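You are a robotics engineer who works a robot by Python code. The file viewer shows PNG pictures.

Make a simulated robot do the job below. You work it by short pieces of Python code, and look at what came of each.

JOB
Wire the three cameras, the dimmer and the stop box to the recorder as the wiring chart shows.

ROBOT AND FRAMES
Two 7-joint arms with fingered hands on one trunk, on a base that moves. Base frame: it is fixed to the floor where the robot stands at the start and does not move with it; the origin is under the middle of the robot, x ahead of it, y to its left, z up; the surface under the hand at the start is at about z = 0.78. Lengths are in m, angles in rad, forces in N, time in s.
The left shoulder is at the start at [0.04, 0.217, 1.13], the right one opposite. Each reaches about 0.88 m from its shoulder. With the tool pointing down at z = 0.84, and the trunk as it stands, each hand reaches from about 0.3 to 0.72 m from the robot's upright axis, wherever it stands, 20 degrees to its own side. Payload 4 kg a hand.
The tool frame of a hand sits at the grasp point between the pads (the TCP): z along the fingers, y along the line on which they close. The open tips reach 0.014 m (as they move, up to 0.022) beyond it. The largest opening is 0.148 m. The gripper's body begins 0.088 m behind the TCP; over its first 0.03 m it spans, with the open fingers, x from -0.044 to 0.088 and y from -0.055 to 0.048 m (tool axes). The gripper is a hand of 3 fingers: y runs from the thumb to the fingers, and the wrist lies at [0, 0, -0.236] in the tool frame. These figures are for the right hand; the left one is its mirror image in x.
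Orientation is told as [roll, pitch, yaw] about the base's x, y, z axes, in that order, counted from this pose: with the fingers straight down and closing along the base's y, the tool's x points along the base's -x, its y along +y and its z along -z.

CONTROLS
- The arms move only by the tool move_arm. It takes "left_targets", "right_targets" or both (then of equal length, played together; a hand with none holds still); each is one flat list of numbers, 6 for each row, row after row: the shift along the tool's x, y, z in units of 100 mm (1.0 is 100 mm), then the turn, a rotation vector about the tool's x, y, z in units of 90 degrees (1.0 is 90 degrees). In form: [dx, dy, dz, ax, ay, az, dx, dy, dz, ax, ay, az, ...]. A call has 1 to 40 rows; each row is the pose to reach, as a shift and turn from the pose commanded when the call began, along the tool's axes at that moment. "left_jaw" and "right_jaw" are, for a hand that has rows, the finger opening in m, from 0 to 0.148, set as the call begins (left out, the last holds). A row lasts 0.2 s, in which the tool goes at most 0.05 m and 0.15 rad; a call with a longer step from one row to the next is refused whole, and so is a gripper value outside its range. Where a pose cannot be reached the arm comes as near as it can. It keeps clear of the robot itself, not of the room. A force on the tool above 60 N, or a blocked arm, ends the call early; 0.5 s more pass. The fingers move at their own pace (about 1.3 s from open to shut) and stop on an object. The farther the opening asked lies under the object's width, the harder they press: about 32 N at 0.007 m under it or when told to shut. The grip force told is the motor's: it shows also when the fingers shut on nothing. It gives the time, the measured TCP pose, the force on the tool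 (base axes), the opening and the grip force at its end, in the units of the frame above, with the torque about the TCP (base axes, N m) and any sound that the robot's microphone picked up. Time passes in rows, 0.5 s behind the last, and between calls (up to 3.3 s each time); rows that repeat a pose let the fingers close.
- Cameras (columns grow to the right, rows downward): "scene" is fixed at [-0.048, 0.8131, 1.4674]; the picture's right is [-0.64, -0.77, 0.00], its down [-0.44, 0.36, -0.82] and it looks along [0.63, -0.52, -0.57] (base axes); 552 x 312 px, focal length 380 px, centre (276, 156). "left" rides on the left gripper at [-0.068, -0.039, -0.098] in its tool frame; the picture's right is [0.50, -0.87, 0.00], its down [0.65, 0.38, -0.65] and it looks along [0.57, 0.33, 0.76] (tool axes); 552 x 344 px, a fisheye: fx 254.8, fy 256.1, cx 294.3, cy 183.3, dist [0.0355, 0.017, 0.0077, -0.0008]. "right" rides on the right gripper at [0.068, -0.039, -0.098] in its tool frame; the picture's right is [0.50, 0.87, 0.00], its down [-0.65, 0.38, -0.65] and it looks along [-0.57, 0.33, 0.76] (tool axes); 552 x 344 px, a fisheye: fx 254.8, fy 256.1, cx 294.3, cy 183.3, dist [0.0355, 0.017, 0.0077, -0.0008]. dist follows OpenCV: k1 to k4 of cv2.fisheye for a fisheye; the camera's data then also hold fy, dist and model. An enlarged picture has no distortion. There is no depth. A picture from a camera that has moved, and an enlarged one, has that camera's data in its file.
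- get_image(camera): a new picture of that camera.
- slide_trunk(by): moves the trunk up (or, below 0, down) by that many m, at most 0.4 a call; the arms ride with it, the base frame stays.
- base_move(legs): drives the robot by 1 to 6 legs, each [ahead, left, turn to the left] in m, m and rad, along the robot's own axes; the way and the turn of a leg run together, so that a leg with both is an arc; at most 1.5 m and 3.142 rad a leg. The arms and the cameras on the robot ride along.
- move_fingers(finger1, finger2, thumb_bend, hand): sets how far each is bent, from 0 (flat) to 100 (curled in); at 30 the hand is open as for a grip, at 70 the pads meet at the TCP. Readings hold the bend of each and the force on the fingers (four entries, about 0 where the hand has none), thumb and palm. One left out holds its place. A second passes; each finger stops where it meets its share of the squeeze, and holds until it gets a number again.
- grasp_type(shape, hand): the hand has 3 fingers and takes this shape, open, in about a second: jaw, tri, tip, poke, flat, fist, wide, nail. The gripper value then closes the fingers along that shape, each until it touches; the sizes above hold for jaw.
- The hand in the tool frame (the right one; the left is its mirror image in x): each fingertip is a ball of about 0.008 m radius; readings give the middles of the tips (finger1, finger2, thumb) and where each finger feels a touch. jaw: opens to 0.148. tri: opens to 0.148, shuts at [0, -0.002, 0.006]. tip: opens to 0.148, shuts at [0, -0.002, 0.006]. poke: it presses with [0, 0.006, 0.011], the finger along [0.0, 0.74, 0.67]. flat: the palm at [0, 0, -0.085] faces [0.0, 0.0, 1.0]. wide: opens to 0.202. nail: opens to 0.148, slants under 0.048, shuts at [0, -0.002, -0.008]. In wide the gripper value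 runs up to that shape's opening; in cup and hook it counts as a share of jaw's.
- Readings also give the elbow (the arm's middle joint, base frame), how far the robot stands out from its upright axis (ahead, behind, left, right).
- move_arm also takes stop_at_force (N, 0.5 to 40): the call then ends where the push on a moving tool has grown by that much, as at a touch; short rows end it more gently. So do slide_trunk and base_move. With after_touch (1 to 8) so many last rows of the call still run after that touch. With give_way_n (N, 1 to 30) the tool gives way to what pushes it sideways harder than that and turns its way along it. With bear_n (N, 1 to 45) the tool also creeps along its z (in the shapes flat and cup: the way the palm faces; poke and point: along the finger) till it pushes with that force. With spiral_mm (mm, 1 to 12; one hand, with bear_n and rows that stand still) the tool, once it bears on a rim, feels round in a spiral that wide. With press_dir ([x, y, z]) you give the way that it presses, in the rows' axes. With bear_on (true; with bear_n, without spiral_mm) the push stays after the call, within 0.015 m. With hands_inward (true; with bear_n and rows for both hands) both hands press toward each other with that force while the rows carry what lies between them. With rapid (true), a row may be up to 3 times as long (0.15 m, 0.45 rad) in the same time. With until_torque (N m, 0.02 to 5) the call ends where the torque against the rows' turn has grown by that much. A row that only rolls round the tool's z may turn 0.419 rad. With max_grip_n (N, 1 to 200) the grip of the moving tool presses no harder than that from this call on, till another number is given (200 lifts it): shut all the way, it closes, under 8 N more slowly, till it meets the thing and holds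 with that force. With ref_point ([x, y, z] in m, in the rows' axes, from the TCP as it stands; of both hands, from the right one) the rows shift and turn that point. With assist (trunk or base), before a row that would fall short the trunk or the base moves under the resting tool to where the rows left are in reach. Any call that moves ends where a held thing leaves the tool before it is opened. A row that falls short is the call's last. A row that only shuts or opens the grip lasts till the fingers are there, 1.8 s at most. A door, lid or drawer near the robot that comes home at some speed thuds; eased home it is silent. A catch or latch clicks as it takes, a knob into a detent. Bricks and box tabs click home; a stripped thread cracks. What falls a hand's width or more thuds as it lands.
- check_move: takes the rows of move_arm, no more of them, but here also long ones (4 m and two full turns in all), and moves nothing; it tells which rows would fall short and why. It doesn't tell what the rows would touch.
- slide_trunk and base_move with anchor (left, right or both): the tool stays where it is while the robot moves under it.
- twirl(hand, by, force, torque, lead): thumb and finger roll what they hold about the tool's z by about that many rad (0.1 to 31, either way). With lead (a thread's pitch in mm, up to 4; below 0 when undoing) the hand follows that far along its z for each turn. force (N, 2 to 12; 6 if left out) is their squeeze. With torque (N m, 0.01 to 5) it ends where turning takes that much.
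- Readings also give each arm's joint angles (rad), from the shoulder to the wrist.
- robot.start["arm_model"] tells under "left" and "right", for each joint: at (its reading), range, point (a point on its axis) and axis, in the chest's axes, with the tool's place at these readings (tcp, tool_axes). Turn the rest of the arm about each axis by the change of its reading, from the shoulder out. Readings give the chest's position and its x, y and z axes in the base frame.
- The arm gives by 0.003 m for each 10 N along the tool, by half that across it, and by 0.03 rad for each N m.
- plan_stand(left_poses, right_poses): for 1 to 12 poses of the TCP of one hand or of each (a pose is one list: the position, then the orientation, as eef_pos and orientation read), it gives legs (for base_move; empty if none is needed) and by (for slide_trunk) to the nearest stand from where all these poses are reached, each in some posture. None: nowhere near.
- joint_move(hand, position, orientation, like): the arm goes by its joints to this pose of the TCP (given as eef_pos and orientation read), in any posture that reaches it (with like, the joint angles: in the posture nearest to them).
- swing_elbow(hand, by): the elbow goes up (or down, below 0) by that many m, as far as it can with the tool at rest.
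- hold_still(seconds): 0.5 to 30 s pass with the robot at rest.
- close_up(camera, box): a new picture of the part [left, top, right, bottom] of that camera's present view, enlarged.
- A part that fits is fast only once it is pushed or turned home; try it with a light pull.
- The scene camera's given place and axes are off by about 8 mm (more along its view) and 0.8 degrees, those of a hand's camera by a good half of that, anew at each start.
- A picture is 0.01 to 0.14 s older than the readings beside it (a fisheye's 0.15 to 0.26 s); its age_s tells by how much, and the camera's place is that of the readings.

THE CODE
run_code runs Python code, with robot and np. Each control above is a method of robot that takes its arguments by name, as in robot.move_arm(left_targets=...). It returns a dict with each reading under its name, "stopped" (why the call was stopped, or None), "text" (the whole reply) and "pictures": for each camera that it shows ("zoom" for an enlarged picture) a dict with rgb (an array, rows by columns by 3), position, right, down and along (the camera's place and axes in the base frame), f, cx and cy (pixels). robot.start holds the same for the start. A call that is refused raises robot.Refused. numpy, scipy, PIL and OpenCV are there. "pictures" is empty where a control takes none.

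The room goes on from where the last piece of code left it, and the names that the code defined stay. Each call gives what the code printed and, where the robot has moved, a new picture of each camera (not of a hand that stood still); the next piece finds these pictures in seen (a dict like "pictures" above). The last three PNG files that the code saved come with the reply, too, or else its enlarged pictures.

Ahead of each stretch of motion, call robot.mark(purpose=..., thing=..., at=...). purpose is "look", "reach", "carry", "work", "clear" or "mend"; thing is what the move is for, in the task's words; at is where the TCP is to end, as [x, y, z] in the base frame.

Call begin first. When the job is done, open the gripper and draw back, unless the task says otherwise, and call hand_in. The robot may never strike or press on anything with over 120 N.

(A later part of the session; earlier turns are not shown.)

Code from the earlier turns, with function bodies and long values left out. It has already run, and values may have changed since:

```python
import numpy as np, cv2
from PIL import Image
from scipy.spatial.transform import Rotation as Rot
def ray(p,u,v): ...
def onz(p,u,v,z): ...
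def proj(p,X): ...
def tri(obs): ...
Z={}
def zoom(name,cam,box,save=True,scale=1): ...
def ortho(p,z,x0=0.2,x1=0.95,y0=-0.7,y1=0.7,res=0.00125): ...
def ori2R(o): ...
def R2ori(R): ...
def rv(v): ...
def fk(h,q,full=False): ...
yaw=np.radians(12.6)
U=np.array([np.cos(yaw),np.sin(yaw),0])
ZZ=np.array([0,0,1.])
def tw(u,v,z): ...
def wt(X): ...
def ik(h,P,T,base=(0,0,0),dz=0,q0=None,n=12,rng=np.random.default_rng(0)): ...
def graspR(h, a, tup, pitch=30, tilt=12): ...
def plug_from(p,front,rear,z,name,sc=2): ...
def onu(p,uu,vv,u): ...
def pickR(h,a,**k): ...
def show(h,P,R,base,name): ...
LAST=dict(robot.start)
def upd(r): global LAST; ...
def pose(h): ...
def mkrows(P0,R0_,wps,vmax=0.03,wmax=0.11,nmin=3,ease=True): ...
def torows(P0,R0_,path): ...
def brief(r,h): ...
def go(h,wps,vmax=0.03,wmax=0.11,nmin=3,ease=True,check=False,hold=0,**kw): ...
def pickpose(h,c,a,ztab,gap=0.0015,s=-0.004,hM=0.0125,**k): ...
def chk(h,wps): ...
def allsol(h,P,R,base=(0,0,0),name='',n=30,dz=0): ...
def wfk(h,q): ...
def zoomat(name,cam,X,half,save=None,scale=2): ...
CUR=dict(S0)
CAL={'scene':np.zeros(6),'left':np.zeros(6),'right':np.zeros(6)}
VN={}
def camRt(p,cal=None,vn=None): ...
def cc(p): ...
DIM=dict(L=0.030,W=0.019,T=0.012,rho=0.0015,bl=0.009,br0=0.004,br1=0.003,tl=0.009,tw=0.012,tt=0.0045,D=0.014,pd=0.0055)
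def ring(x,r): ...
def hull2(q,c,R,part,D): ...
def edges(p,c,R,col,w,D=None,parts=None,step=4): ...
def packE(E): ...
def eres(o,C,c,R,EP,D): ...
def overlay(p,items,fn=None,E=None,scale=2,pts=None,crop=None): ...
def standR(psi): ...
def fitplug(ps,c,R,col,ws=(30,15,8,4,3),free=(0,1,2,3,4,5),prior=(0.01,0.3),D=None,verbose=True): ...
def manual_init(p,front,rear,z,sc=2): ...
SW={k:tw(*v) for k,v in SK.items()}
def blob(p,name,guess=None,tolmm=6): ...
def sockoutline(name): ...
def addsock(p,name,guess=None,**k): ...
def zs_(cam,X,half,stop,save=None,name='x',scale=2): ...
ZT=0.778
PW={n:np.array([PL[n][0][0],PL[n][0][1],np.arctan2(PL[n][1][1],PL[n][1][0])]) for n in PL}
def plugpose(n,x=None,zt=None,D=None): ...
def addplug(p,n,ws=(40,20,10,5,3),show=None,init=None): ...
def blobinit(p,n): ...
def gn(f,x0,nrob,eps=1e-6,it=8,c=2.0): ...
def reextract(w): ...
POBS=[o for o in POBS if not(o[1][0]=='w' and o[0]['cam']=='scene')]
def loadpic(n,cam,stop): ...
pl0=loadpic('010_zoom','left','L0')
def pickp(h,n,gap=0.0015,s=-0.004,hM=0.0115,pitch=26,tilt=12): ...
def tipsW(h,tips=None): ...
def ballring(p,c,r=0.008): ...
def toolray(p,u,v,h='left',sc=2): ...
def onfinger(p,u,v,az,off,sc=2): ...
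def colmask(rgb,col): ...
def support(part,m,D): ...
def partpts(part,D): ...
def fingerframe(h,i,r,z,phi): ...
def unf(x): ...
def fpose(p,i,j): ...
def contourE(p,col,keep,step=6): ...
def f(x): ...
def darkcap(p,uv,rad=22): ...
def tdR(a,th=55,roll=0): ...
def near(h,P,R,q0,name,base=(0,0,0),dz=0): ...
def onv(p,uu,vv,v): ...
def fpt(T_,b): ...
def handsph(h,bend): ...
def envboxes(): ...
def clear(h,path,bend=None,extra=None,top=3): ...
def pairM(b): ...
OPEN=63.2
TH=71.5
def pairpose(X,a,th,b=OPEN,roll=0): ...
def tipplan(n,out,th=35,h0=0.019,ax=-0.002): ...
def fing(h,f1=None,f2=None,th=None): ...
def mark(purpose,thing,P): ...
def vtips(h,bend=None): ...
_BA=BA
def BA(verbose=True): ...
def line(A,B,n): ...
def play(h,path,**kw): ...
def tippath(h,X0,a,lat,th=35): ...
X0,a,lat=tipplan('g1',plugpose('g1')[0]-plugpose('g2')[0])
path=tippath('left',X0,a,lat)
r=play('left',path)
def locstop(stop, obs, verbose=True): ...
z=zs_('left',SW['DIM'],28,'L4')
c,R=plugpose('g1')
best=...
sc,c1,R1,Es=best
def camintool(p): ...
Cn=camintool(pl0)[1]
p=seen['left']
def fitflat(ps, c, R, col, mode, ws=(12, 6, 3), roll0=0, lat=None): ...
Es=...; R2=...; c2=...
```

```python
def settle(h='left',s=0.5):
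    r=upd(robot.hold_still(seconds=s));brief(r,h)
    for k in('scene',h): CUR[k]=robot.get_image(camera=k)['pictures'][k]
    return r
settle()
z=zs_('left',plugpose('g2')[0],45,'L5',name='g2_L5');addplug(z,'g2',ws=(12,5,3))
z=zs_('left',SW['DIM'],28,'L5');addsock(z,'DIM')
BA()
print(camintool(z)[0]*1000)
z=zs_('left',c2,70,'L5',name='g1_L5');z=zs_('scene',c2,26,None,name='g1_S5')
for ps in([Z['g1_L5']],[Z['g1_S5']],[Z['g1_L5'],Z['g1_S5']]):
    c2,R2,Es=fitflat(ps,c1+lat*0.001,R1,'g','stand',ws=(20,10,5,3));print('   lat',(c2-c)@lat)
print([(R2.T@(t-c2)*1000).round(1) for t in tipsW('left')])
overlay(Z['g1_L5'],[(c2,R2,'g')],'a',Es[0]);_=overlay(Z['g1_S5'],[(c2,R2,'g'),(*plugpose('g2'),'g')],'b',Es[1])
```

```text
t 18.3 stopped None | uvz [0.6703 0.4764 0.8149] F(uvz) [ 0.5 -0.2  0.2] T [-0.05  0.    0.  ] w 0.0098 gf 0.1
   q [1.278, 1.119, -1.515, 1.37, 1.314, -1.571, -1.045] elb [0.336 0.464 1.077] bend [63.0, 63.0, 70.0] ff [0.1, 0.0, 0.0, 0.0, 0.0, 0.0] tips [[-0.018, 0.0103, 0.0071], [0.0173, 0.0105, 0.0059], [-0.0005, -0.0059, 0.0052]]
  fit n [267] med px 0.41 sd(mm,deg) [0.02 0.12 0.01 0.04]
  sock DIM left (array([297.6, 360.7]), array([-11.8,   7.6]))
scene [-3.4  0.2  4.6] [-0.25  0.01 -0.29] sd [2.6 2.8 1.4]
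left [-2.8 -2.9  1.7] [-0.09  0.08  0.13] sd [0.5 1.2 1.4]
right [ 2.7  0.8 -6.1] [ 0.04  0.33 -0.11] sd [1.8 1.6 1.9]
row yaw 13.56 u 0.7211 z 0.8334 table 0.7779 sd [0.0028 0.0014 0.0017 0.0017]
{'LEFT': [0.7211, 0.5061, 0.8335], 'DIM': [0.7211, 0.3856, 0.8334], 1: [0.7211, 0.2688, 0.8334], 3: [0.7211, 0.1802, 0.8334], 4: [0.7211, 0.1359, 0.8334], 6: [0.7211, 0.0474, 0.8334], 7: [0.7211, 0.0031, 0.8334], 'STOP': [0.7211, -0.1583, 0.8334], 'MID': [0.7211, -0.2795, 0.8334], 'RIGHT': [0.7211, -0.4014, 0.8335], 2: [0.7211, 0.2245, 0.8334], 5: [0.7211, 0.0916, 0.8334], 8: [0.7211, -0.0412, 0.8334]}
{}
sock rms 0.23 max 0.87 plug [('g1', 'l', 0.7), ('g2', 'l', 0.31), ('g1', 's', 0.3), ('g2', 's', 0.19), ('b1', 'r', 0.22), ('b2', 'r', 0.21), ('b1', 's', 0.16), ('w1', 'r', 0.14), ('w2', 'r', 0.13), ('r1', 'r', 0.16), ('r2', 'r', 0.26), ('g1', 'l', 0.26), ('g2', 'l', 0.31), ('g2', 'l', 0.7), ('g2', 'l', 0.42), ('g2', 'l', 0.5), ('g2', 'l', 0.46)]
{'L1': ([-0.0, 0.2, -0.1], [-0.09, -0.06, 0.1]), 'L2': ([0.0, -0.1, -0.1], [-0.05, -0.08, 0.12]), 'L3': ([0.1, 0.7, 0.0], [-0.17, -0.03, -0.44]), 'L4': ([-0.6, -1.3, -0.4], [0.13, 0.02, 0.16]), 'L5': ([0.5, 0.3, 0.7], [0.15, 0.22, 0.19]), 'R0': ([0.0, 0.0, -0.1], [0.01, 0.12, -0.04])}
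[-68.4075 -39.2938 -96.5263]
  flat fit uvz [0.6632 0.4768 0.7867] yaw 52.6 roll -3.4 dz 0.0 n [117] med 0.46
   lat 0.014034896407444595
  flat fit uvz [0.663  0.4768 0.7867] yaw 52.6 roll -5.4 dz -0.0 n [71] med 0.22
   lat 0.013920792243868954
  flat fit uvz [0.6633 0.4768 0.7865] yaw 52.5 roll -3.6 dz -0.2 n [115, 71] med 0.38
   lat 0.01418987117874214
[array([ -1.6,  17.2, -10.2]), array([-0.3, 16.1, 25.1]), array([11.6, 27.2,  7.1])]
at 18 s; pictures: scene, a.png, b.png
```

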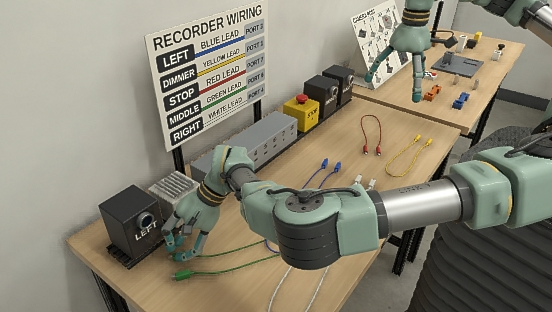

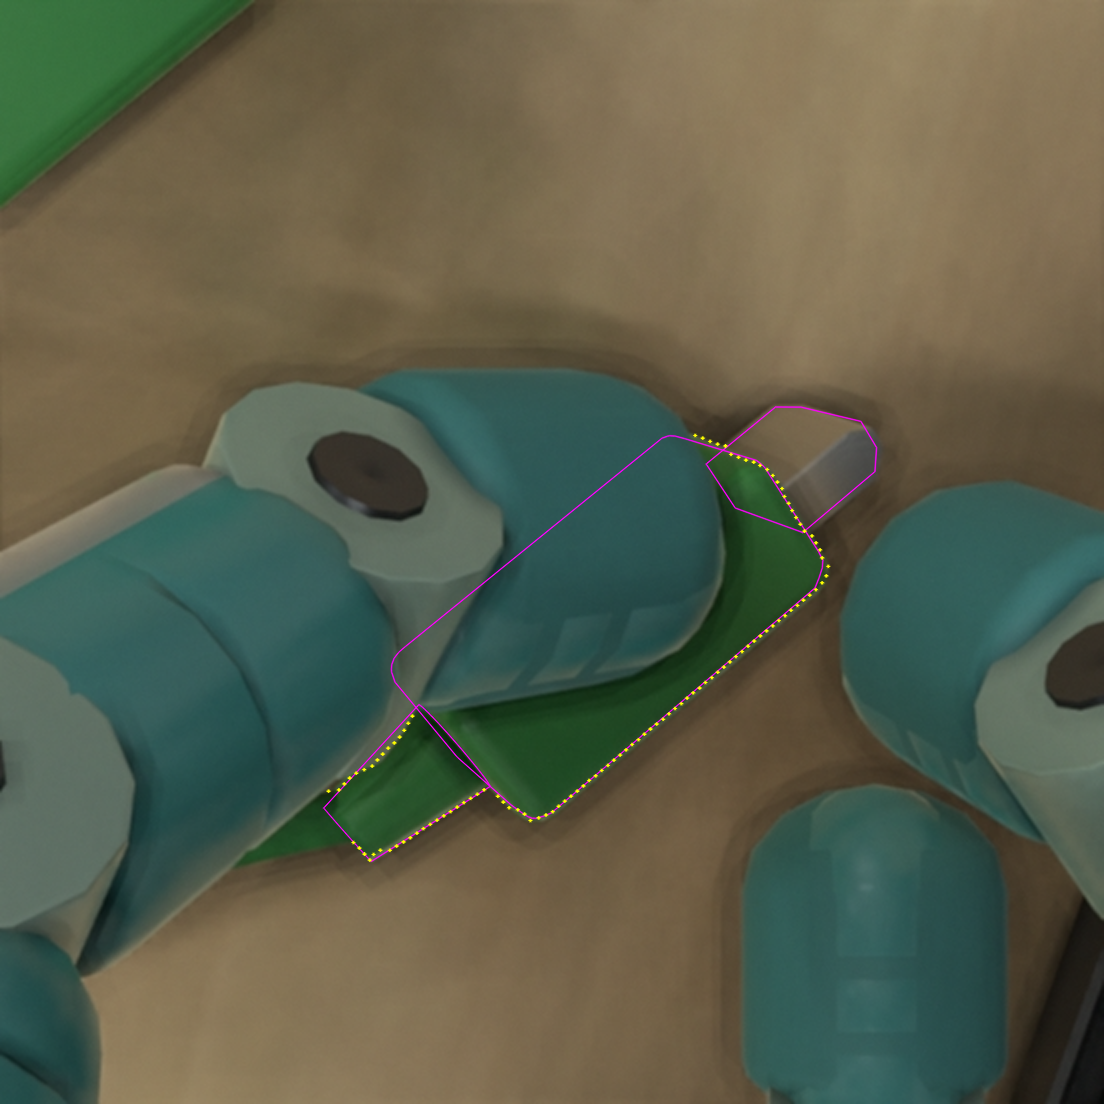

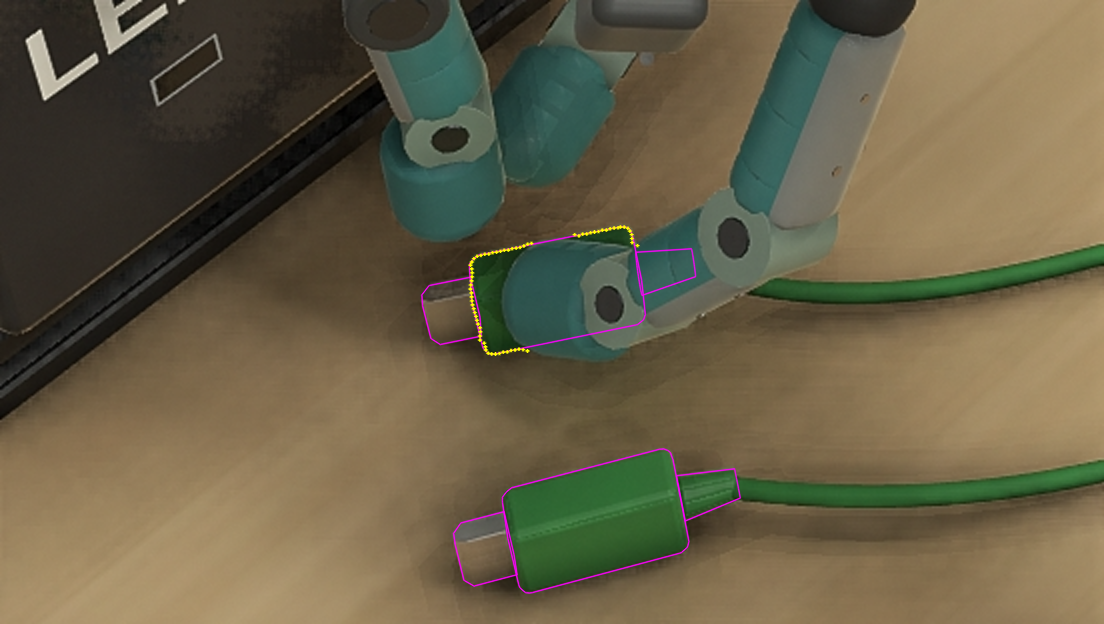

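```python
PW['g1_old']=PW['g1'].copy();POBS=[(p,('g1_old' if n=='g1' else n),E) for p,n,E in POBS]
PW['g1']=np.array([c2[0],c2[1],np.arctan2(R2[1,0],R2[0,0])])
def rollplan(n,out,th=35,ax=0.0):
    c,R=plugpose(n);a=R[:,0];lat=np.cross(ZZ,a);lat=lat*np.sign(lat@out);half=pairM(OPEN)[1]
    return np.array([c[0],c[1],ZT+0.027])+a*ax+lat*(0.0055-half),a,lat
ROLL=[(3,-0.3),(6,-0.8),(9,-1.5),(12,-2.3),(15.5,-3.2),(20,-3.5),(24.5,-3.5),(25,-3.5)]
def rollrows(X,a,lat,th=35,top=0.0025,deep=0.002):
    n=int(round((top+deep)/0.0005));p=[pairpose(X+ZZ*(top-0.0005*(i+1)),a,th) for i in range(n)]
    return p+[pairpose(X-ZZ*deep+lat*dl*1e-3+ZZ*dz*1e-3,a,th) for dl,dz in ROLL]
X0,a,lat=rollplan('g1',lat)
P0,R0_=pose('left');A=pairpose(X0+ZZ*0.003,a,35)
mark('mend','green lead, first plug: lay it on its wide side',pairpose(X0+lat*0.025-ZZ*0.0035,a,35)[0])
go('left',[(P0+ZZ*0.006-lat*0.004,R0_),A],vmax=0.008)
path=rollrows(X0,a,lat);clear('left',path)
r=play('left',path,stop_at_force=1.5,after_touch=8)
```

```text
t 19.6 stopped None | uvz [0.6535 0.4899 0.8223] F(uvz) [0.1 0.6 0.4] T [-0.01  0.   -0.02] w 0.0098 gf 0.0
   q [1.269, 1.203, -1.51, 1.464, 1.3, -1.543, -1.105] elb [0.317 0.488 1.083] bend [63.0, 63.0, 70.0] ff [0.0, 0.0, 0.0, 0.0, 0.0, 0.0] tips [[-0.018, 0.0103, 0.0071], [0.0173, 0.0105, 0.0059], [-0.0005, -0.0059, 0.0052]]
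   > left joints allow a turn about the tool's z of: [1.92, -4.189]
   err mm(uvz) [-1.1  0.1  1. ] deg [ 0.18 -0.08  0.29] rows 4
   clearance mm: [('table', np.float64(11.4), 'f1tip', 14), ('rail', np.float64(11.4), 'f2tip', 16), ('LEFTlens', np.float64(14.3), 'thpip', 16)]
t 24.2 stopped None | uvz [0.6748 0.4746 0.8135] F(uvz) [-1.   0.1  0.3] T [-0.01 -0.04  0.  ] w 0.0097 gf 0.1
   q [1.264, 1.126, -1.503, 1.375, 1.295, -1.532, -1.121] elb [0.335 0.469 1.078] bend [63.0, 63.0, 70.0] ff [0.1, 0.0, 0.0, 0.1, 0.1, 0.1] tips [[-0.018, 0.0103, 0.0071], [0.0173, 0.0105, 0.0059], [-0.0005, -0.0059, 0.0052]]
   > left joints allow a turn about the tool's z of: [1.92, -4.189]
   > a touch in row 9; it went on from row 10
   err mm(uvz) [0.4 0.1 0.7] deg [ 0.01 -0.04  0.05] rows 17
at 24 s; pictures: scene, left
```

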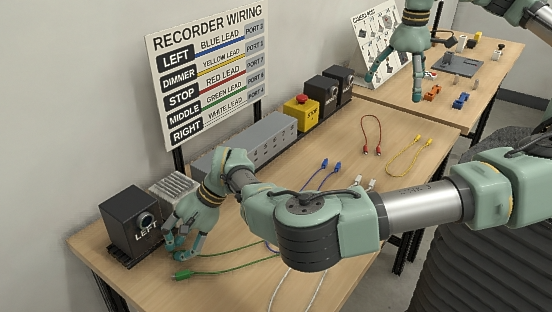

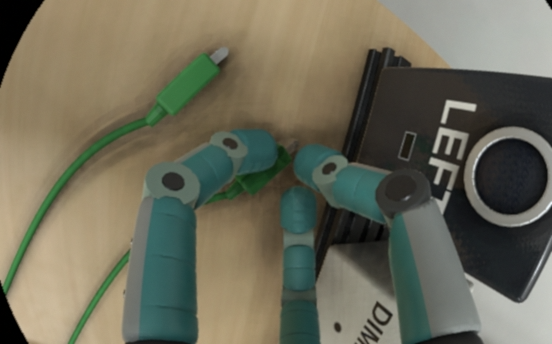

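```python
settle()
cg=plugpose('g1')[0]+lat*0.01
z=zs_('left',cg,70,'L6','a',name='g1_L6');z=zs_('scene',cg,26,None,'b',name='g1_S6')
```

```text
t 24.8 stopped None | uvz [0.6746 0.4744 0.8134] F(uvz) [-0.4  0.5  0.9] T [-0.   -0.01  0.  ] w 0.0097 gf 0.3
   q [1.264, 1.126, -1.503, 1.375, 1.295, -1.532, -1.119] elb [0.335 0.469 1.078] bend [63.0, 63.0, 70.0] ff [0.1, 0.0, 0.0, 0.0, 0.1, 0.1] tips [[-0.018, 0.0103, 0.0071], [0.0173, 0.0105, 0.0059], [-0.0005, -0.0059, 0.0052]]
at 25 s; pictures: scene, a.png, b.png
```

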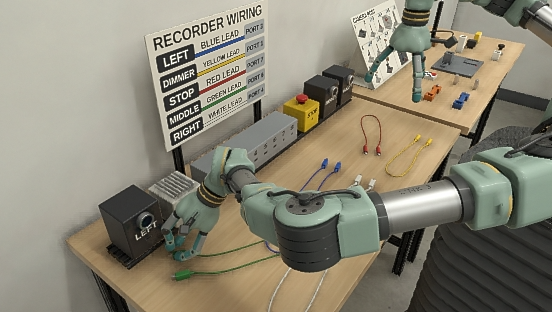

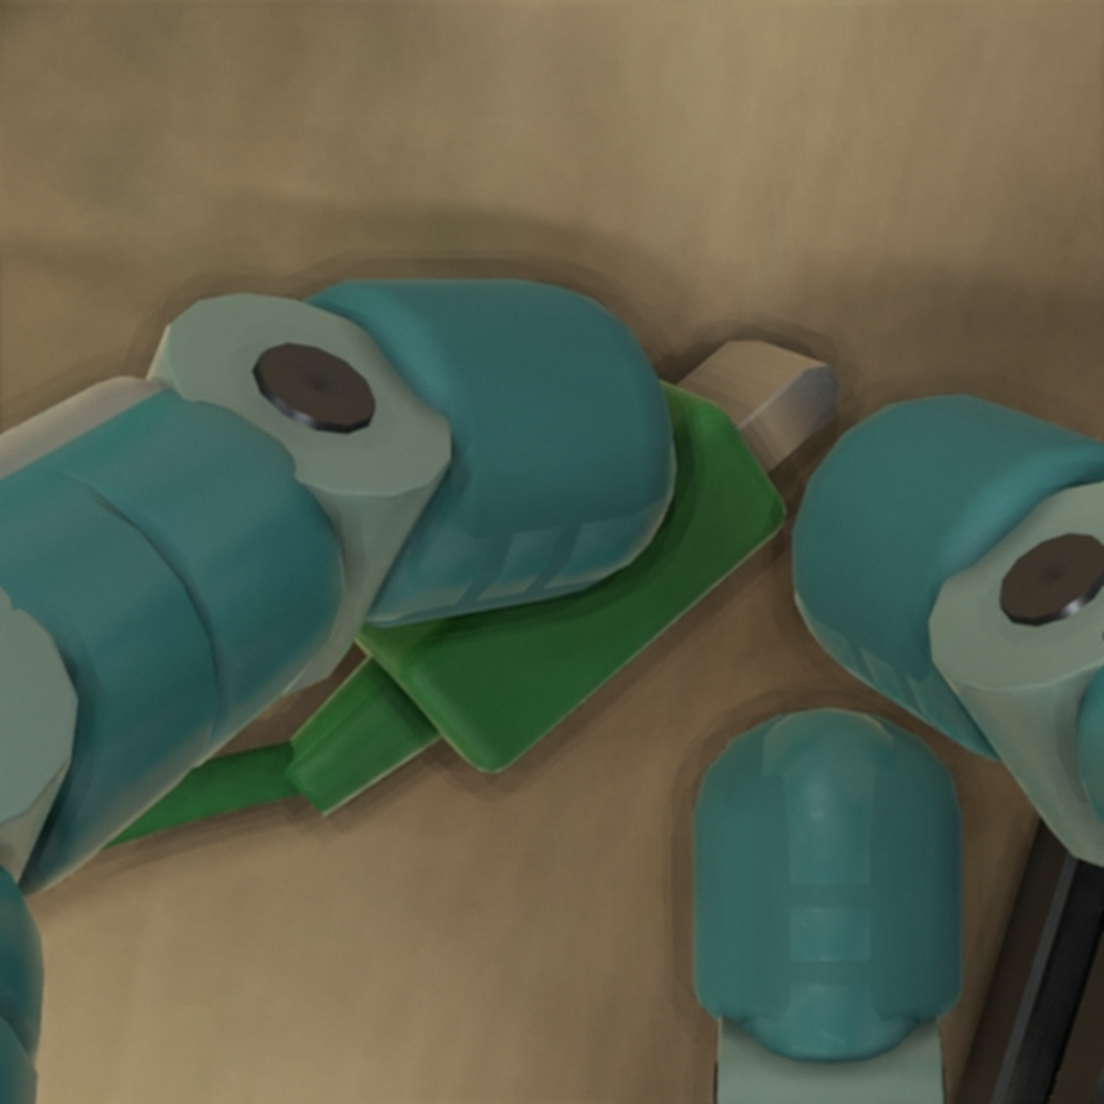

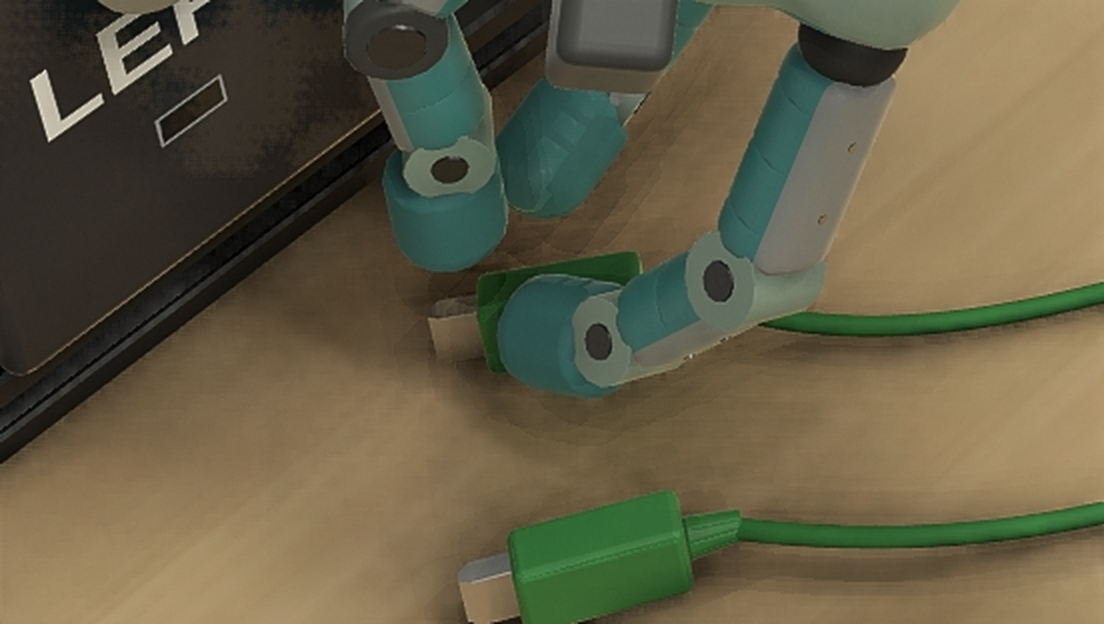

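```python
z=zs_('left',plugpose('g2')[0],45,'L6',name='g2_L6');addplug(z,'g2',ws=(20,10,5,3))
z=zs_('left',SW['DIM'],28,'L6');addsock(z,'DIM')
BA(verbose=False);print(VN['L6'])
c,R=plugpose('g1')
c2,R2,Es=fitflat([Z['g1_L6'],Z['g1_S6']],c+lat*0.006,R,'g','stand',ws=(25,12,5,3));print('   lat',(c2-c)@lat)
print([(R2.T@(t-c2)*1000).round(1) for t in vtips('left',[63.2,63.2,71])])
PW['g1']=np.array([c2[0],c2[1],np.arctan2(R2[1,0],R2[0,0])])
P0,R0_=pose('left')
z=zs_('scene',P0-R0_[:,2]*0.16,62,None,name='wr')
pts=[ballring(z,R0_@s[1]+P0,s[2]) for s in handsph('left',[63.2,63.2,71]) if s[0] in('body','neck','neck2','wrist','cam','thpip','f1pip','f1base','thbase')]
overlay(z,[],'a',pts=pts)
ps=loadpic('020_zoom','scene',None);P1,R1=pl0['tcp']
pts=[ballring(ps,R1@s[1]+P1,s[2]) for s in handsph('left',[30,30,30]) if s[0] in('body','neck','neck2','wrist','cam','thpip','f1pip','f2pip','f1base','f2base','thbase')]
overlay(ps,[],'b',pts=pts)
P1,R1=pose('right');z=zs_('scene',P1-R1[:,2]*0.1,55,None,name='wr2')
_=overlay(z,[],'c',pts=[ballring(z,R1@s[1]+P1,s[2]) for s in handsph('right',[30,30,30]) if s[0] in('body','neck','neck2','wrist','cam','thtip','f1tip','f2tip')])
```

```text
fit n [265] med px 0.50 sd(mm,deg) [0.03 0.14 0.01 0.04]
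  sock DIM left (array([311.8, 342.8]), array([ 7.6, 10.5]))
[-0.0003 -0.0002  0.0003  0.0024  0.0019  0.0026]
  flat fit uvz [0.667  0.4729 0.7866] yaw 49.1 roll -3.7 dz -0.2 n [118, 72] med 0.50
   lat 0.004551088942827498
[array([ -0.2,  14.4, -13.6]), array([ 2.1, 11.7, 26.9]), array([18.3, 25.5,  6.5])]
at 25 s; pictures: a.png, b.png, c.png
```

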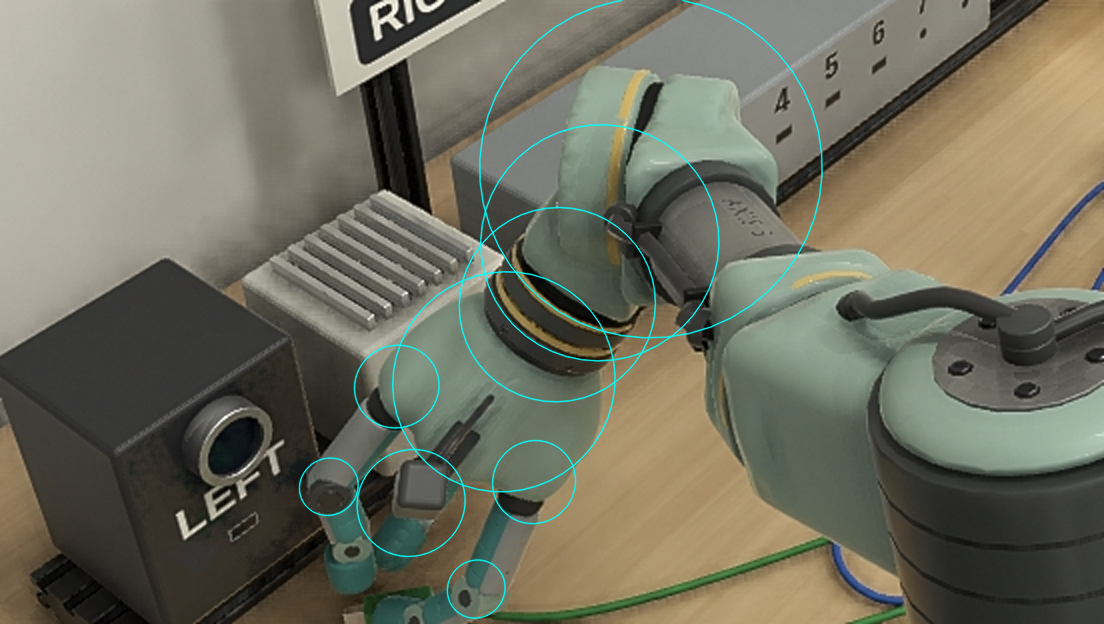

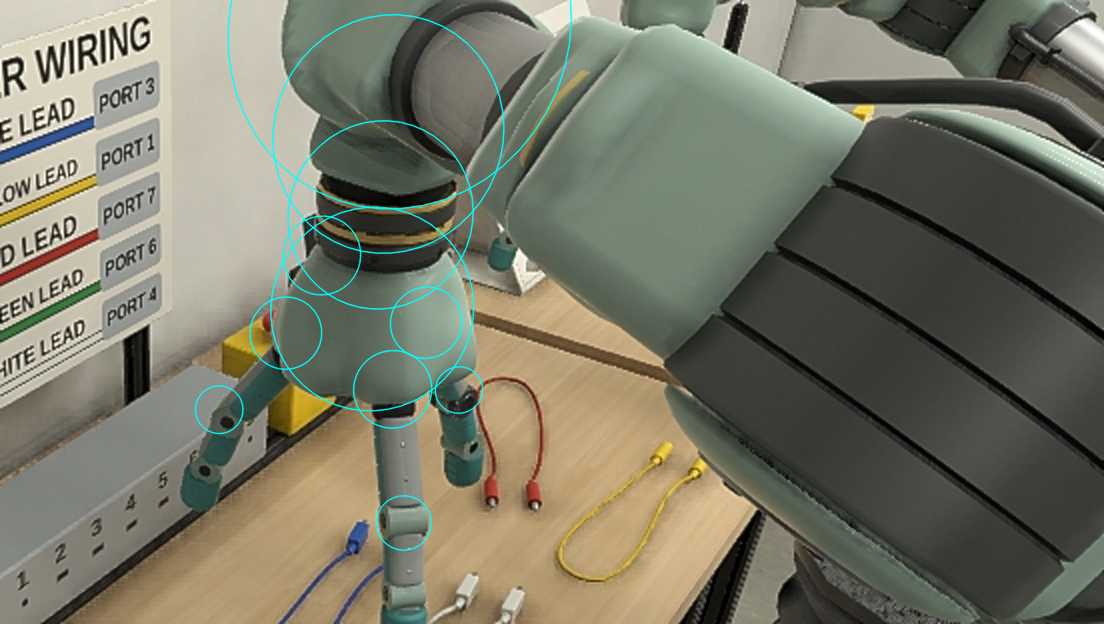

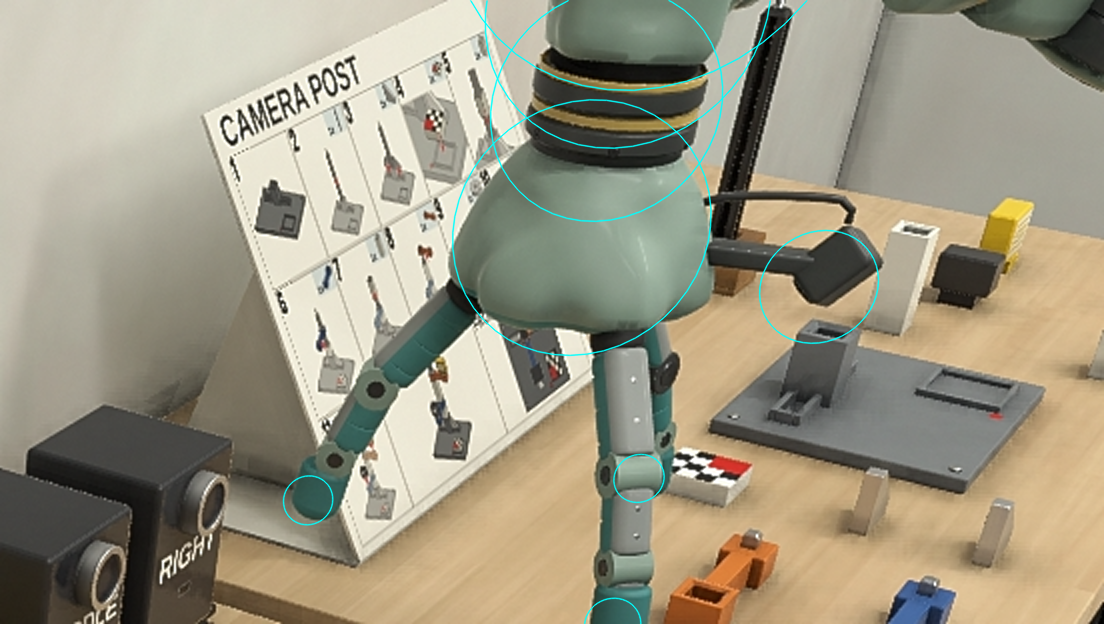

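```python
_hs=handsph
def handsph(h,bend):
    S=_hs(h,bend);ch={'neck':0.033,'neck2':0.04,'wrist':0.053}
    return [(n,c,ch.get(n,0.015 if n.endswith('base') else r)) for n,c,r in S]
def sideR(a,th=55,rho=6,gam=11,side=1):
    # side=+1: the plug's left face becomes its top
    a=np.array([a[0],a[1],0.]);a/=np.linalg.norm(a)
    return rv(ZZ*np.radians(-gam*side))@rv(a*np.radians(-rho*side))@tdR(a,th)
SHUT=65.3
def sidepose(c,a,ax=-0.007,hM=0.0122,side=1,b=OPEN,**k):
    R=sideR(a,side=side,**k);X=np.array([c[0],c[1],ZT+hM])+a*ax
    return X-R@pairM(b)[0],R
c,R=plugpose('g1');a=R[:,0]
Pg,Rg=sidepose(c,a)
for b in(OPEN,SHUT): print([(s[0],(R.T@(Rg@s[1]+Pg-c)*1000).round(1).tolist()) for s in handsph('left',[b,b,TH]) if s[0].endswith('tip')])
clear('left',[(Pg,Rg)],[OPEN,OPEN,TH],top=4)
def inhand(Pg,Rg,c,R): return Rg.T@(c-Pg),Rg.T@R
def insR(up_col_sign):  # plug frame at the socket: x into the face, thickness axis (z) up or down
    z=ZZ*up_col_sign;return np.stack([U,np.cross(z,U),z],1)
def inspose(name,ih,gap,Rp):
    cw=SW[name]-U*(DIM['L']/2+DIM['tl']+gap);Rt=Rp@ih[1].T;return cw-Rt@ih[0],Rt
ih=inhand(Pg,Rg,c,R);Rp=insR(-1)
Pi,Ri=inspose(6,ih,-0.009,Rp);print('z',wt(Ri[:,2]),'x',wt(Ri[:,0]))
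clear('left',[(Pi,Ri)],[SHUT,SHUT,TH],top=4)
q=near('left',Pg,Rg,LAST['left_joint angles'],'pick')
for n in['LEFT',3,4,6]: q=near('left',*inspose(n,ih,0,Rp),q,n)
allsol('left',Pi,Ri,name='6',n=20)
r=chk('left',[(Pg,Rg),(Pg+ZZ*0.08,Rg),inspose(6,ih,0.04,Rp),(Pi,Ri)])
```

```text
[('f1tip', [-3.1, 1.6, -19.9]), ('f2tip', [-10.9, 5.8, 19.9]), ('thtip', [4.6, 20.5, 0.4])]
[('f1tip', [-2.6, 3.4, -16.6]), ('f2tip', [-9.0, 6.9, 16.8]), ('thtip', [4.6, 20.5, 0.4])]
   clearance mm: [('table', np.float64(0.1), 'f1tip', 0), ('rail', np.float64(24.8), 'f2tip', 0), ('LEFT', np.float64(37.8), 'f2tip', 0), ('dim', np.float64(42.0), 'f2tip', 0)]
z [ 0.7927  0.5704 -0.2152] x [-0.1898 -0.1045 -0.9762]
   clearance mm: [('rec', np.float64(0.4), 'thdist', 0), ('rail', np.float64(9.0), 'f2tip', 0), ('table', np.float64(14.9), 'f2pip', 0), ('stop', np.float64(78.5), 'thprox', 0)]
pick left [ 1.07  1.25 -1.56  1.67  0.64 -1.31 -0.84] elb [0.29 0.5  1.06] m 0.84
LEFT left [ 1.28  1.13 -2.    1.56  0.34 -1.51 -2.06] elb [0.33 0.47 1.07] m 0.56
3 left [ 1.05  0.5  -1.55  1.52  0.75 -2.36 -1.96] elb [0.41 0.28 0.97] m 0.50
4 left [ 1.05  0.38 -1.53  1.43  0.76 -2.4  -1.95] elb [0.41 0.24 0.96] m 0.46
6 left [ 1.08  0.14 -1.54  1.17  0.76 -2.38 -1.97] elb [0.41 0.15 0.96] m 0.48
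6 9
    q [ 0.61 -0.25 -0.29  1.13 -0.86 -1.54 -3.  ] elb [0.29 0.05 0.86] m 0.00
    q [ 0.78  0.01 -0.88  1.13 -0.1  -2.02 -2.57] elb [0.35 0.12 0.88] m 0.42
    q [ 0.98  0.11 -1.33  1.13  0.48 -2.27 -2.18] elb [0.39 0.14 0.93] m 0.52
    q [ 0.62 -0.22 -0.35  1.13  1.41  1.59 -0.77] elb [0.29 0.06 0.86] m 0.18
    q [ 0.77  0.01 -0.87  1.13  1.69  2.01 -0.78] elb [0.35 0.12 0.88] m 0.41
every row is in reach
left fingertips at the last pose, as now bent (base frame): [[0.675, 0.208, 0.852], [0.669, 0.202, 0.817], [0.683, 0.194, 0.834]]
at 25 s; pictures: scene
```

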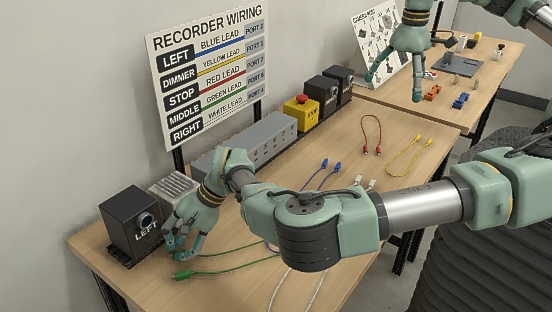

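```python
OPEN=64.7
SP=dict(th=58,rho=5,gam=11)
Pg,Rg=sidepose(c,a,ax=-0.0075,hM=0.0115,b=OPEN,**SP)
for b in(OPEN,65.8): print([(s[0],(R.T@(Rg@s[1]+Pg-c)*1000).round(1).tolist()) for s in handsph('left',[b,b,TH]) if s[0].endswith('tip')])
clear('left',[(Pg,Rg)],[OPEN,OPEN,TH],top=2)
Pi,Ri=inspose(6,inhand(Pg,Rg,c,R),-0.009,Rp);print(wt(Ri[:,2]));clear('left',[(Pi,Ri)],[65.8,65.8,TH],top=3)
mark('reach','green lead, first plug',Pg)
P0,R0_=pose('left')
r=go('left',[(P0-lat*0.005+ZZ*0.001,R0_),(Pg+ZZ*0.009,Rg)],vmax=0.006,wmax=0.09)
fing('left',OPEN,OPEN)
settle()
z=zs_('left',c,70,'L7',name='g1_L7');z=zs_('scene',c,26,None,name='g1_S7')
z=zs_('left',plugpose('g2')[0],45,'L7',name='g2_L7');addplug(z,'g2',ws=(20,10,5,3))
BA(verbose=False);print(VN['L7'])
c2,R2,Es=fitflat([Z['g1_L7'],Z['g1_S7']],c,R,'g','stand',ws=(16,8,5,3));print('   lat',(c2-c)@lat)
print([(R2.T@(t-c2)*1000).round(1) for t in vtips('left',[OPEN,OPEN,71.5])])
overlay(Z['g1_L7'],[(c2,R2,'g')],'a',Es[0],pts=[ballring(Z['g1_L7'],t,0.01) for t in vtips('left',[OPEN,OPEN,71.5])]);_=overlay(Z['g1_S7'],[(c2,R2,'g')],'b',Es[1])
```

```text
[('f1tip', [-4.1, 1.4, -17.6]), ('f2tip', [-10.9, 4.6, 17.6]), ('thtip', [2.4, 19.4, 0.5])]
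[('f1tip', [-3.8, 2.4, -15.9]), ('f2tip', [-10.0, 5.2, 16.0]), ('thtip', [2.4, 19.4, 0.5])]
   clearance mm: [('table', np.float64(-0.1), 'f1tip', 0), ('rail', np.float64(26.5), 'f2tip', 0)]
[ 0.8237  0.5279 -0.2072]
   clearance mm: [('rec', np.float64(2.6), 'thtip', 0), ('rail', np.float64(10.2), 'f2tip', 0), ('table', np.float64(14.9), 'f2pip', 0)]
t 26.7 stopped None | uvz [0.6597 0.4686 0.8104] F(uvz) [0.5 0.1 0.4] T [-0.04 -0.02  0.04] w 0.0097 gf 0.1
   q [1.072, 1.258, -1.562, 1.719, 0.609, -1.393, -0.782] elb [0.287 0.5   1.06 ] bend [63.0, 63.0, 70.0] ff [0.0, 0.0, 0.1, 0.1, 0.0, 0.0] tips [[-0.018, 0.0103, 0.0071], [0.0173, 0.0105, 0.0059], [-0.0005, -0.0059, 0.0052]]
   > left joints allow a turn about the tool's z of: [2.443, -6.283]
   err mm(uvz) [-0.5  1.4 -1.3] deg [-0.   -0.01 -0.26] rows 7
t 27.5 stopped None | uvz [0.6603 0.4681 0.8109] F(uvz) [ 0.9 -0.3 -0.9] T [ 0.01 -0.01 -0.03] w 0.0077 gf 0.1
   q [1.072, 1.26, -1.562, 1.717, 0.607, -1.389, -0.784] elb [0.289 0.503 1.064] bend [64.0, 64.0, 70.0] ff [0.0, 0.1, 0.0, 0.0, 0.1, 0.0] tips [[-0.0162, 0.009, 0.0055], [0.017, 0.01, 0.0061], [-0.0005, -0.0059, 0.0052]]
t 28.0 stopped None | uvz [0.6604 0.4681 0.8109] F(uvz) [-0.7  0.8  0.8] T [-0.01 -0.02  0.04] w 0.0077 gf 0.0
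   q [1.072, 1.26, -1.562, 1.717, 0.607, -1.389, -0.784] elb [0.289 0.503 1.064] bend [64.0, 64.0, 70.0] ff [0.0, 0.0, 0.1, 0.0, 0.1, 0.1] tips [[-0.0162, 0.009, 0.0055], [0.017, 0.01, 0.0061], [-0.0005, -0.0059, 0.0052]]
  fit n [266] med px 0.42 sd(mm,deg) [0.05 0.09 0.03 0.04]
[ 0.0003  0.0002 -0.0007  0.001  -0.0043  0.0018]
  flat fit uvz [0.6658 0.4749 0.7859] yaw 49.2 roll -1.3 dz -0.2 n [126, 106] med 0.67
   lat -0.0003347311715080105
[array([ -3.6,  10.6, -17.4]), array([-10.4,  13.1,  17.9]), array([ 2.9, 28.2,  1. ])]
at 28 s; pictures: scene, left, a.png, b.png
```

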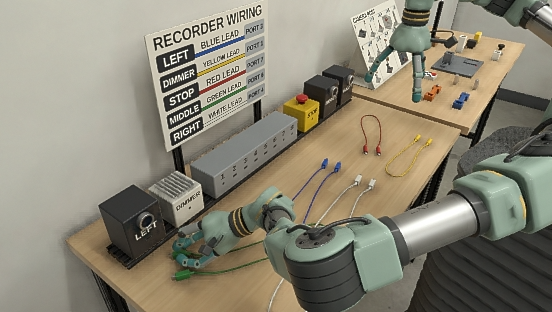

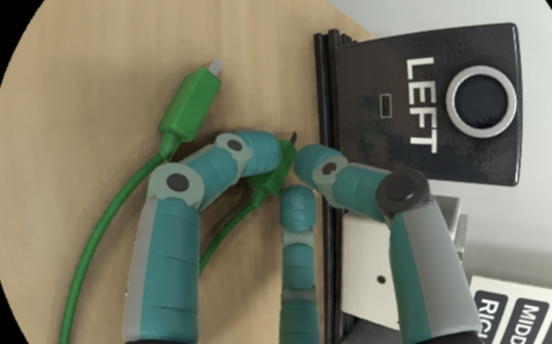

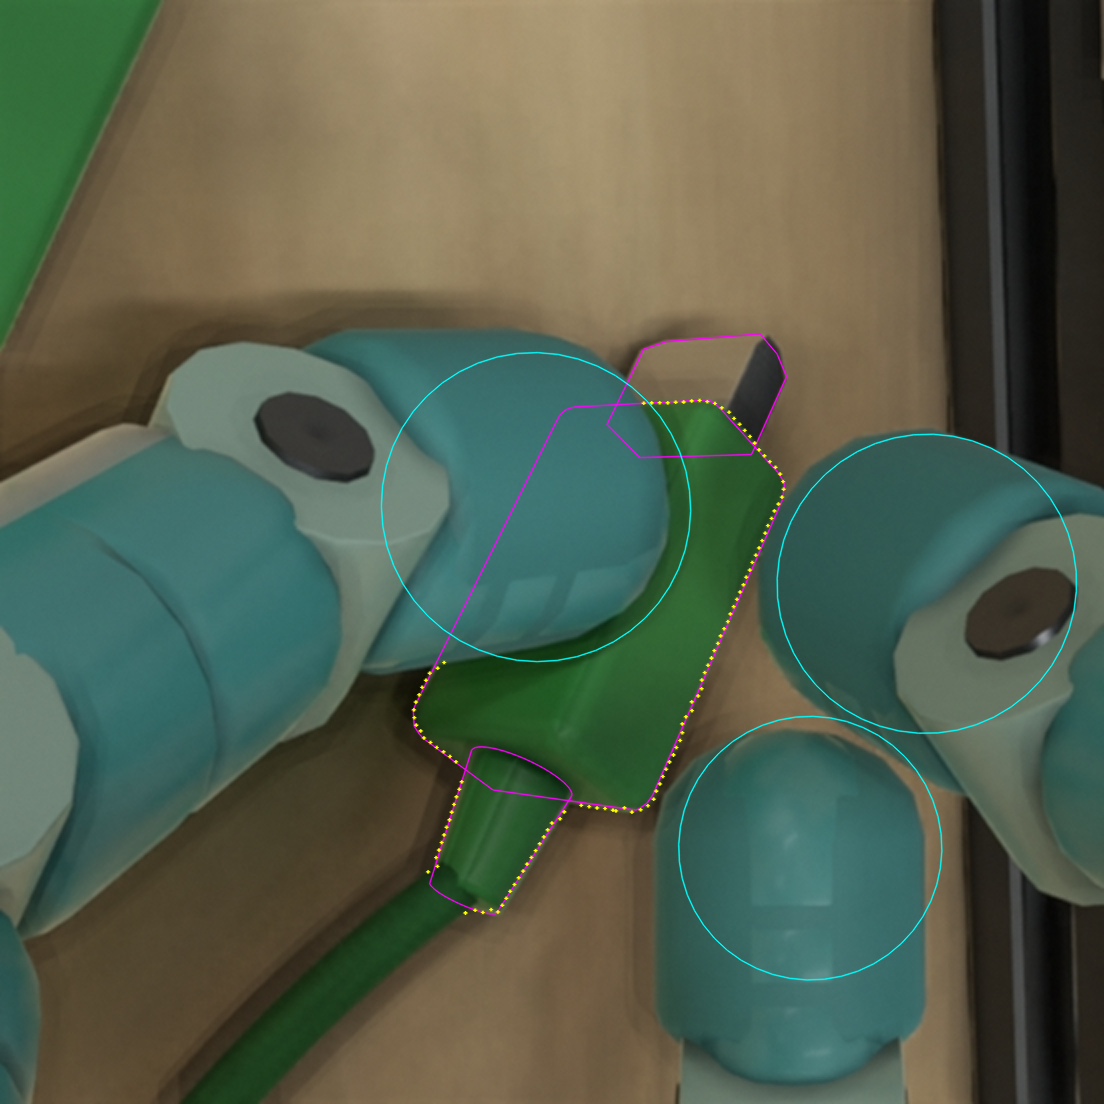

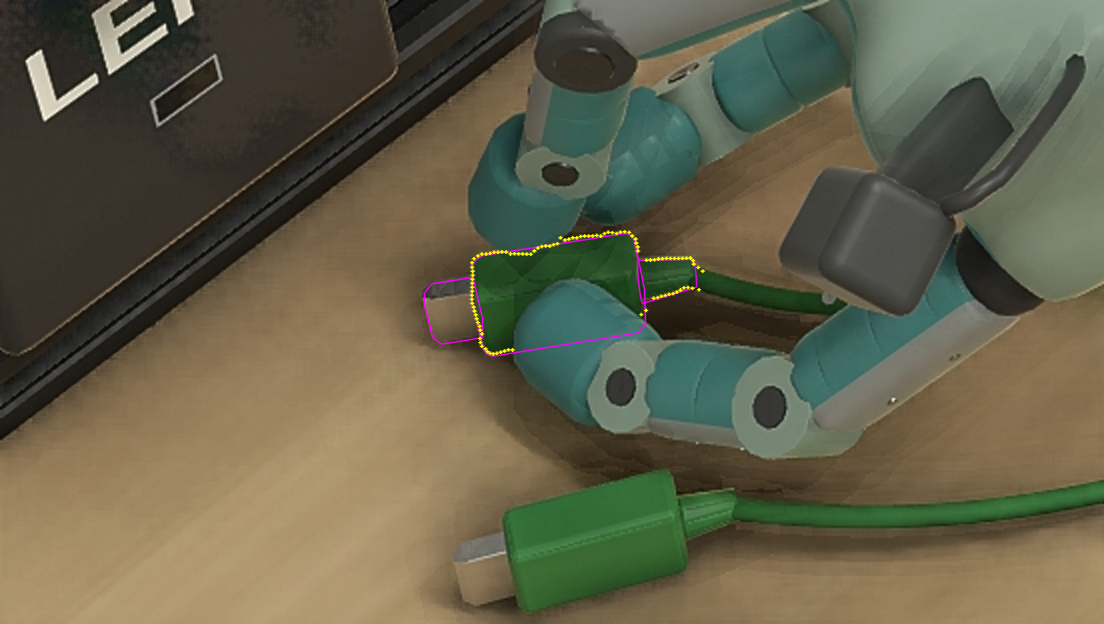

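```python
TC={}
def settc(h,ps):
    ts=[];Rs=[]
    for p in ps:
        P_,R_=p['tcp'];o,C=camRt(p,vn=np.zeros(6));ts.append(R_.T@(o-P_));Rs.append(R_.T@C)
    TC[h]=(np.mean(ts,0),Rot.from_matrix(Rs).mean().as_matrix());print(h,TC[h][0]*1000)
LV=[pl0]+[Z[k] for k in('g_L1','g_L2','g2_L3','g2_L5','g2_L6','g2_L7')];settc('left',LV)
def vpose(p):
    o,C=camRt(p);t,Rc=TC[p['cam']];R_=C@Rc.T;return o-R_@t,R_
POSE={}
_pose=pose
def rpose(h): return np.array(LAST[h+'_eef_pos'],float),ori2R(LAST[h+'_orientation'])
def pose(h):
    if h in POSE and POSE[h][0]==LAST['clock']: return POSE[h][1]
    return rpose(h)
def usevis(p):
    h=p['cam'];POSE[h]=(LAST['clock'],vpose(p));a_,b_=POSE[h][1],rpose(h)
    print('  visual-read tcp mm',(wt(a_[0]-b_[0])*1000).round(1),np.degrees(Rot.from_matrix(b_[1].T@a_[1]).as_rotvec()).round(2))
def zoomat(name,cam,X,half,save=None,scale=2):
    p=CUR[cam];c=proj(p,X)[0];H,W=p['rgb'].shape[:2]
    box=[max(0,c[0]-half),max(0,c[1]-half),min(W,c[0]+half),min(H,c[1]+half)]
    z=zoom(name,cam,box,save=False);z['cam']=cam
    if cam!='scene': z['tcp']=rpose(cam)
    if save: Image.fromarray(z['rgb']).resize((int(z['rgb'].shape[1]*scale),int(z['rgb'].shape[0]*scale)),Image.LANCZOS).save(save+'.png')
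    return z
usevis(Z['g1_L7'])
PW['g1']=np.array([c2[0],c2[1],np.arctan2(R2[1,0],R2[0,0])]);c,R=plugpose('g1');a=R[:,0]
Pg,Rg=sidepose(c,a,ax=-0.0075,hM=0.0115,b=OPEN,**SP)
P0,R0_=pose('left');print((Pg-P0)*1000)
path=line((P0,R0_),(Pg+ZZ*0.0025,Rg),3)+[(Pg+ZZ*(0.0025-0.0006*i),Rg) for i in range(1,11)]
r=play('left',path,stop_at_force=2.0)
print('stop height vs plan mm',(pose('left')[0]-Pg)[2]*1000)
```

```text
left [-70.3032 -37.4702 -92.4478]
  visual-read tcp mm [-0.8 -0.2 -0.3] [-0.15 -0.02  0.29]
[ 0.5537 -0.1001 -8.4137]
t 31.1 stopped stopped in row 13 (left hand): the force on the tool changed by as much as was asked; the commanded pose now lies on the row's line, as far along as the tool got | uvz [0.6603 0.4698 0.802 ] F(uvz) [0.4 0.3 3.5] T [-0.    0.04  0.  ] w 0.0086 gf 2.0
   q [1.056, 1.244, -1.566, 1.696, 0.59, -1.377, -0.773] elb [0.292 0.499 1.058] bend [64.0, 64.0, 70.0] ff [2.7, 0.1, 0.0, 0.0, 0.7, 0.1] tips [[-0.0169, 0.0097, 0.0052], [0.017, 0.01, 0.0061], [-0.0002, -0.0062, 0.006]]
   > left joints allow a turn about the tool's z of: [2.618, -6.283]
   > stopped in row 13 (left hand): the force on the tool changed by as much as was asked; the commanded pose now lies on the row's line, as far along as the tool got
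   err mm(uvz) [1.2 0.5 3.3] deg [ 0.06 -0.13 -0.13] rows 13
stop height vs plan mm -0.16497052701003323
at 31 s; pictures: scene, left
```

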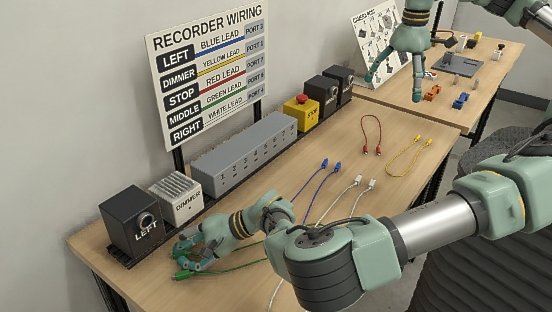

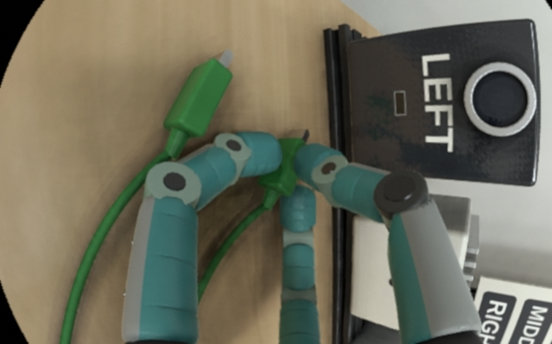

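```python
r=fing('left',70,70)
print(r['text'])
```

```text
t 32.3 stopped None | uvz [0.6601 0.4708 0.801 ] F(uvz) [ 0.5 -0.2  0.4] T [0.   0.   0.03] w 0.004 gf 11.2
   q [1.054, 1.246, -1.566, 1.696, 0.588, -1.375, -0.771] elb [0.291 0.5   1.059] bend [64.0, 69.0, 70.0] ff [8.3, 9.8, 0.1, 0.1, 3.8, 0.0] tips [[-0.015, 0.0037, 0.0107], [0.0077, 0.0057, 0.0082], [-0.0002, -0.0062, 0.006]]
clock: 32.3
left_eef_pos: [0.5322, 0.6117, 0.801]
left_orientation: [-1.013, 0.091, 2.474]
left_contact_force: [0.5, -0.1, 0.4]
left_mean force: [-0.15, -0.34, 0.92]
left_torque: [0.0, 0.0, 0.03]
left_grip_width: 0.004
left_gripper_force: 11.2
left_shape: fingers
left_bend: [64.0, 69.0, 70.0]
left_finger forces: [8.3, 9.8, 0.1, 0.1, 3.8, 0.0]
left_fingertips: [[-0.015, 0.0037, 0.0107], [0.0077, 0.0057, 0.0082], [-0.0002, -0.0062, 0.006]]
left_touch: [[-0.0092, 0.0053, 0.0115], [0.0016, 0.0051, 0.0082], [-0.0001, 0.0, 0.0095]]
left_joint angles: [1.054, 1.246, -1.566, 1.696, 0.588, -1.375, -0.771]
left_elbow: [0.1663, 0.5545, 1.0588]
right_eef_pos: [0.4517, -0.0053, 1.0603]
right_orientation: [-0.001, 0.0, -0.001]
right_contact_force: [-0.6, -0.3, 0.4]
right_mean force: [-0.05, 0.16, -0.12]
right_torque: [-0.01, 0.04, 0.0]
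right_grip_width: 0.1477
right_gripper_force: 0.0
right_shape: jaw
right_bend: [30.0, 30.0, 30.0]
right_finger forces: [0.1, 0.1, 0.0, 0.1, 0.0, 0.0]
right_fingertips: [[0.0707, 0.0413, 0.0065], [-0.0711, 0.0403, 0.0065], [-0.0001, -0.0819, 0.0061]]
right_joint angles: [1.913, 0.241, -1.494, 1.63, -1.948, 2.105, 2.279]
right_elbow: [0.382, -0.2791, 1.2535]
trunk travel left (down, up): [-0.3, 0.206]
robot x, y, heading: [-0.0004, -0.0024, -0.001]
stands out: [0.555, 0.276, 0.639, 0.331]
chest position: [0.0047, 0.0016, 1.1292]
chest axes: [[1.0, 0.0, -0.0041], [0.0, 1.0, -0.0019], [0.0041, 0.0019, 1.0]]
at 32 s; pictures: scene, left
```

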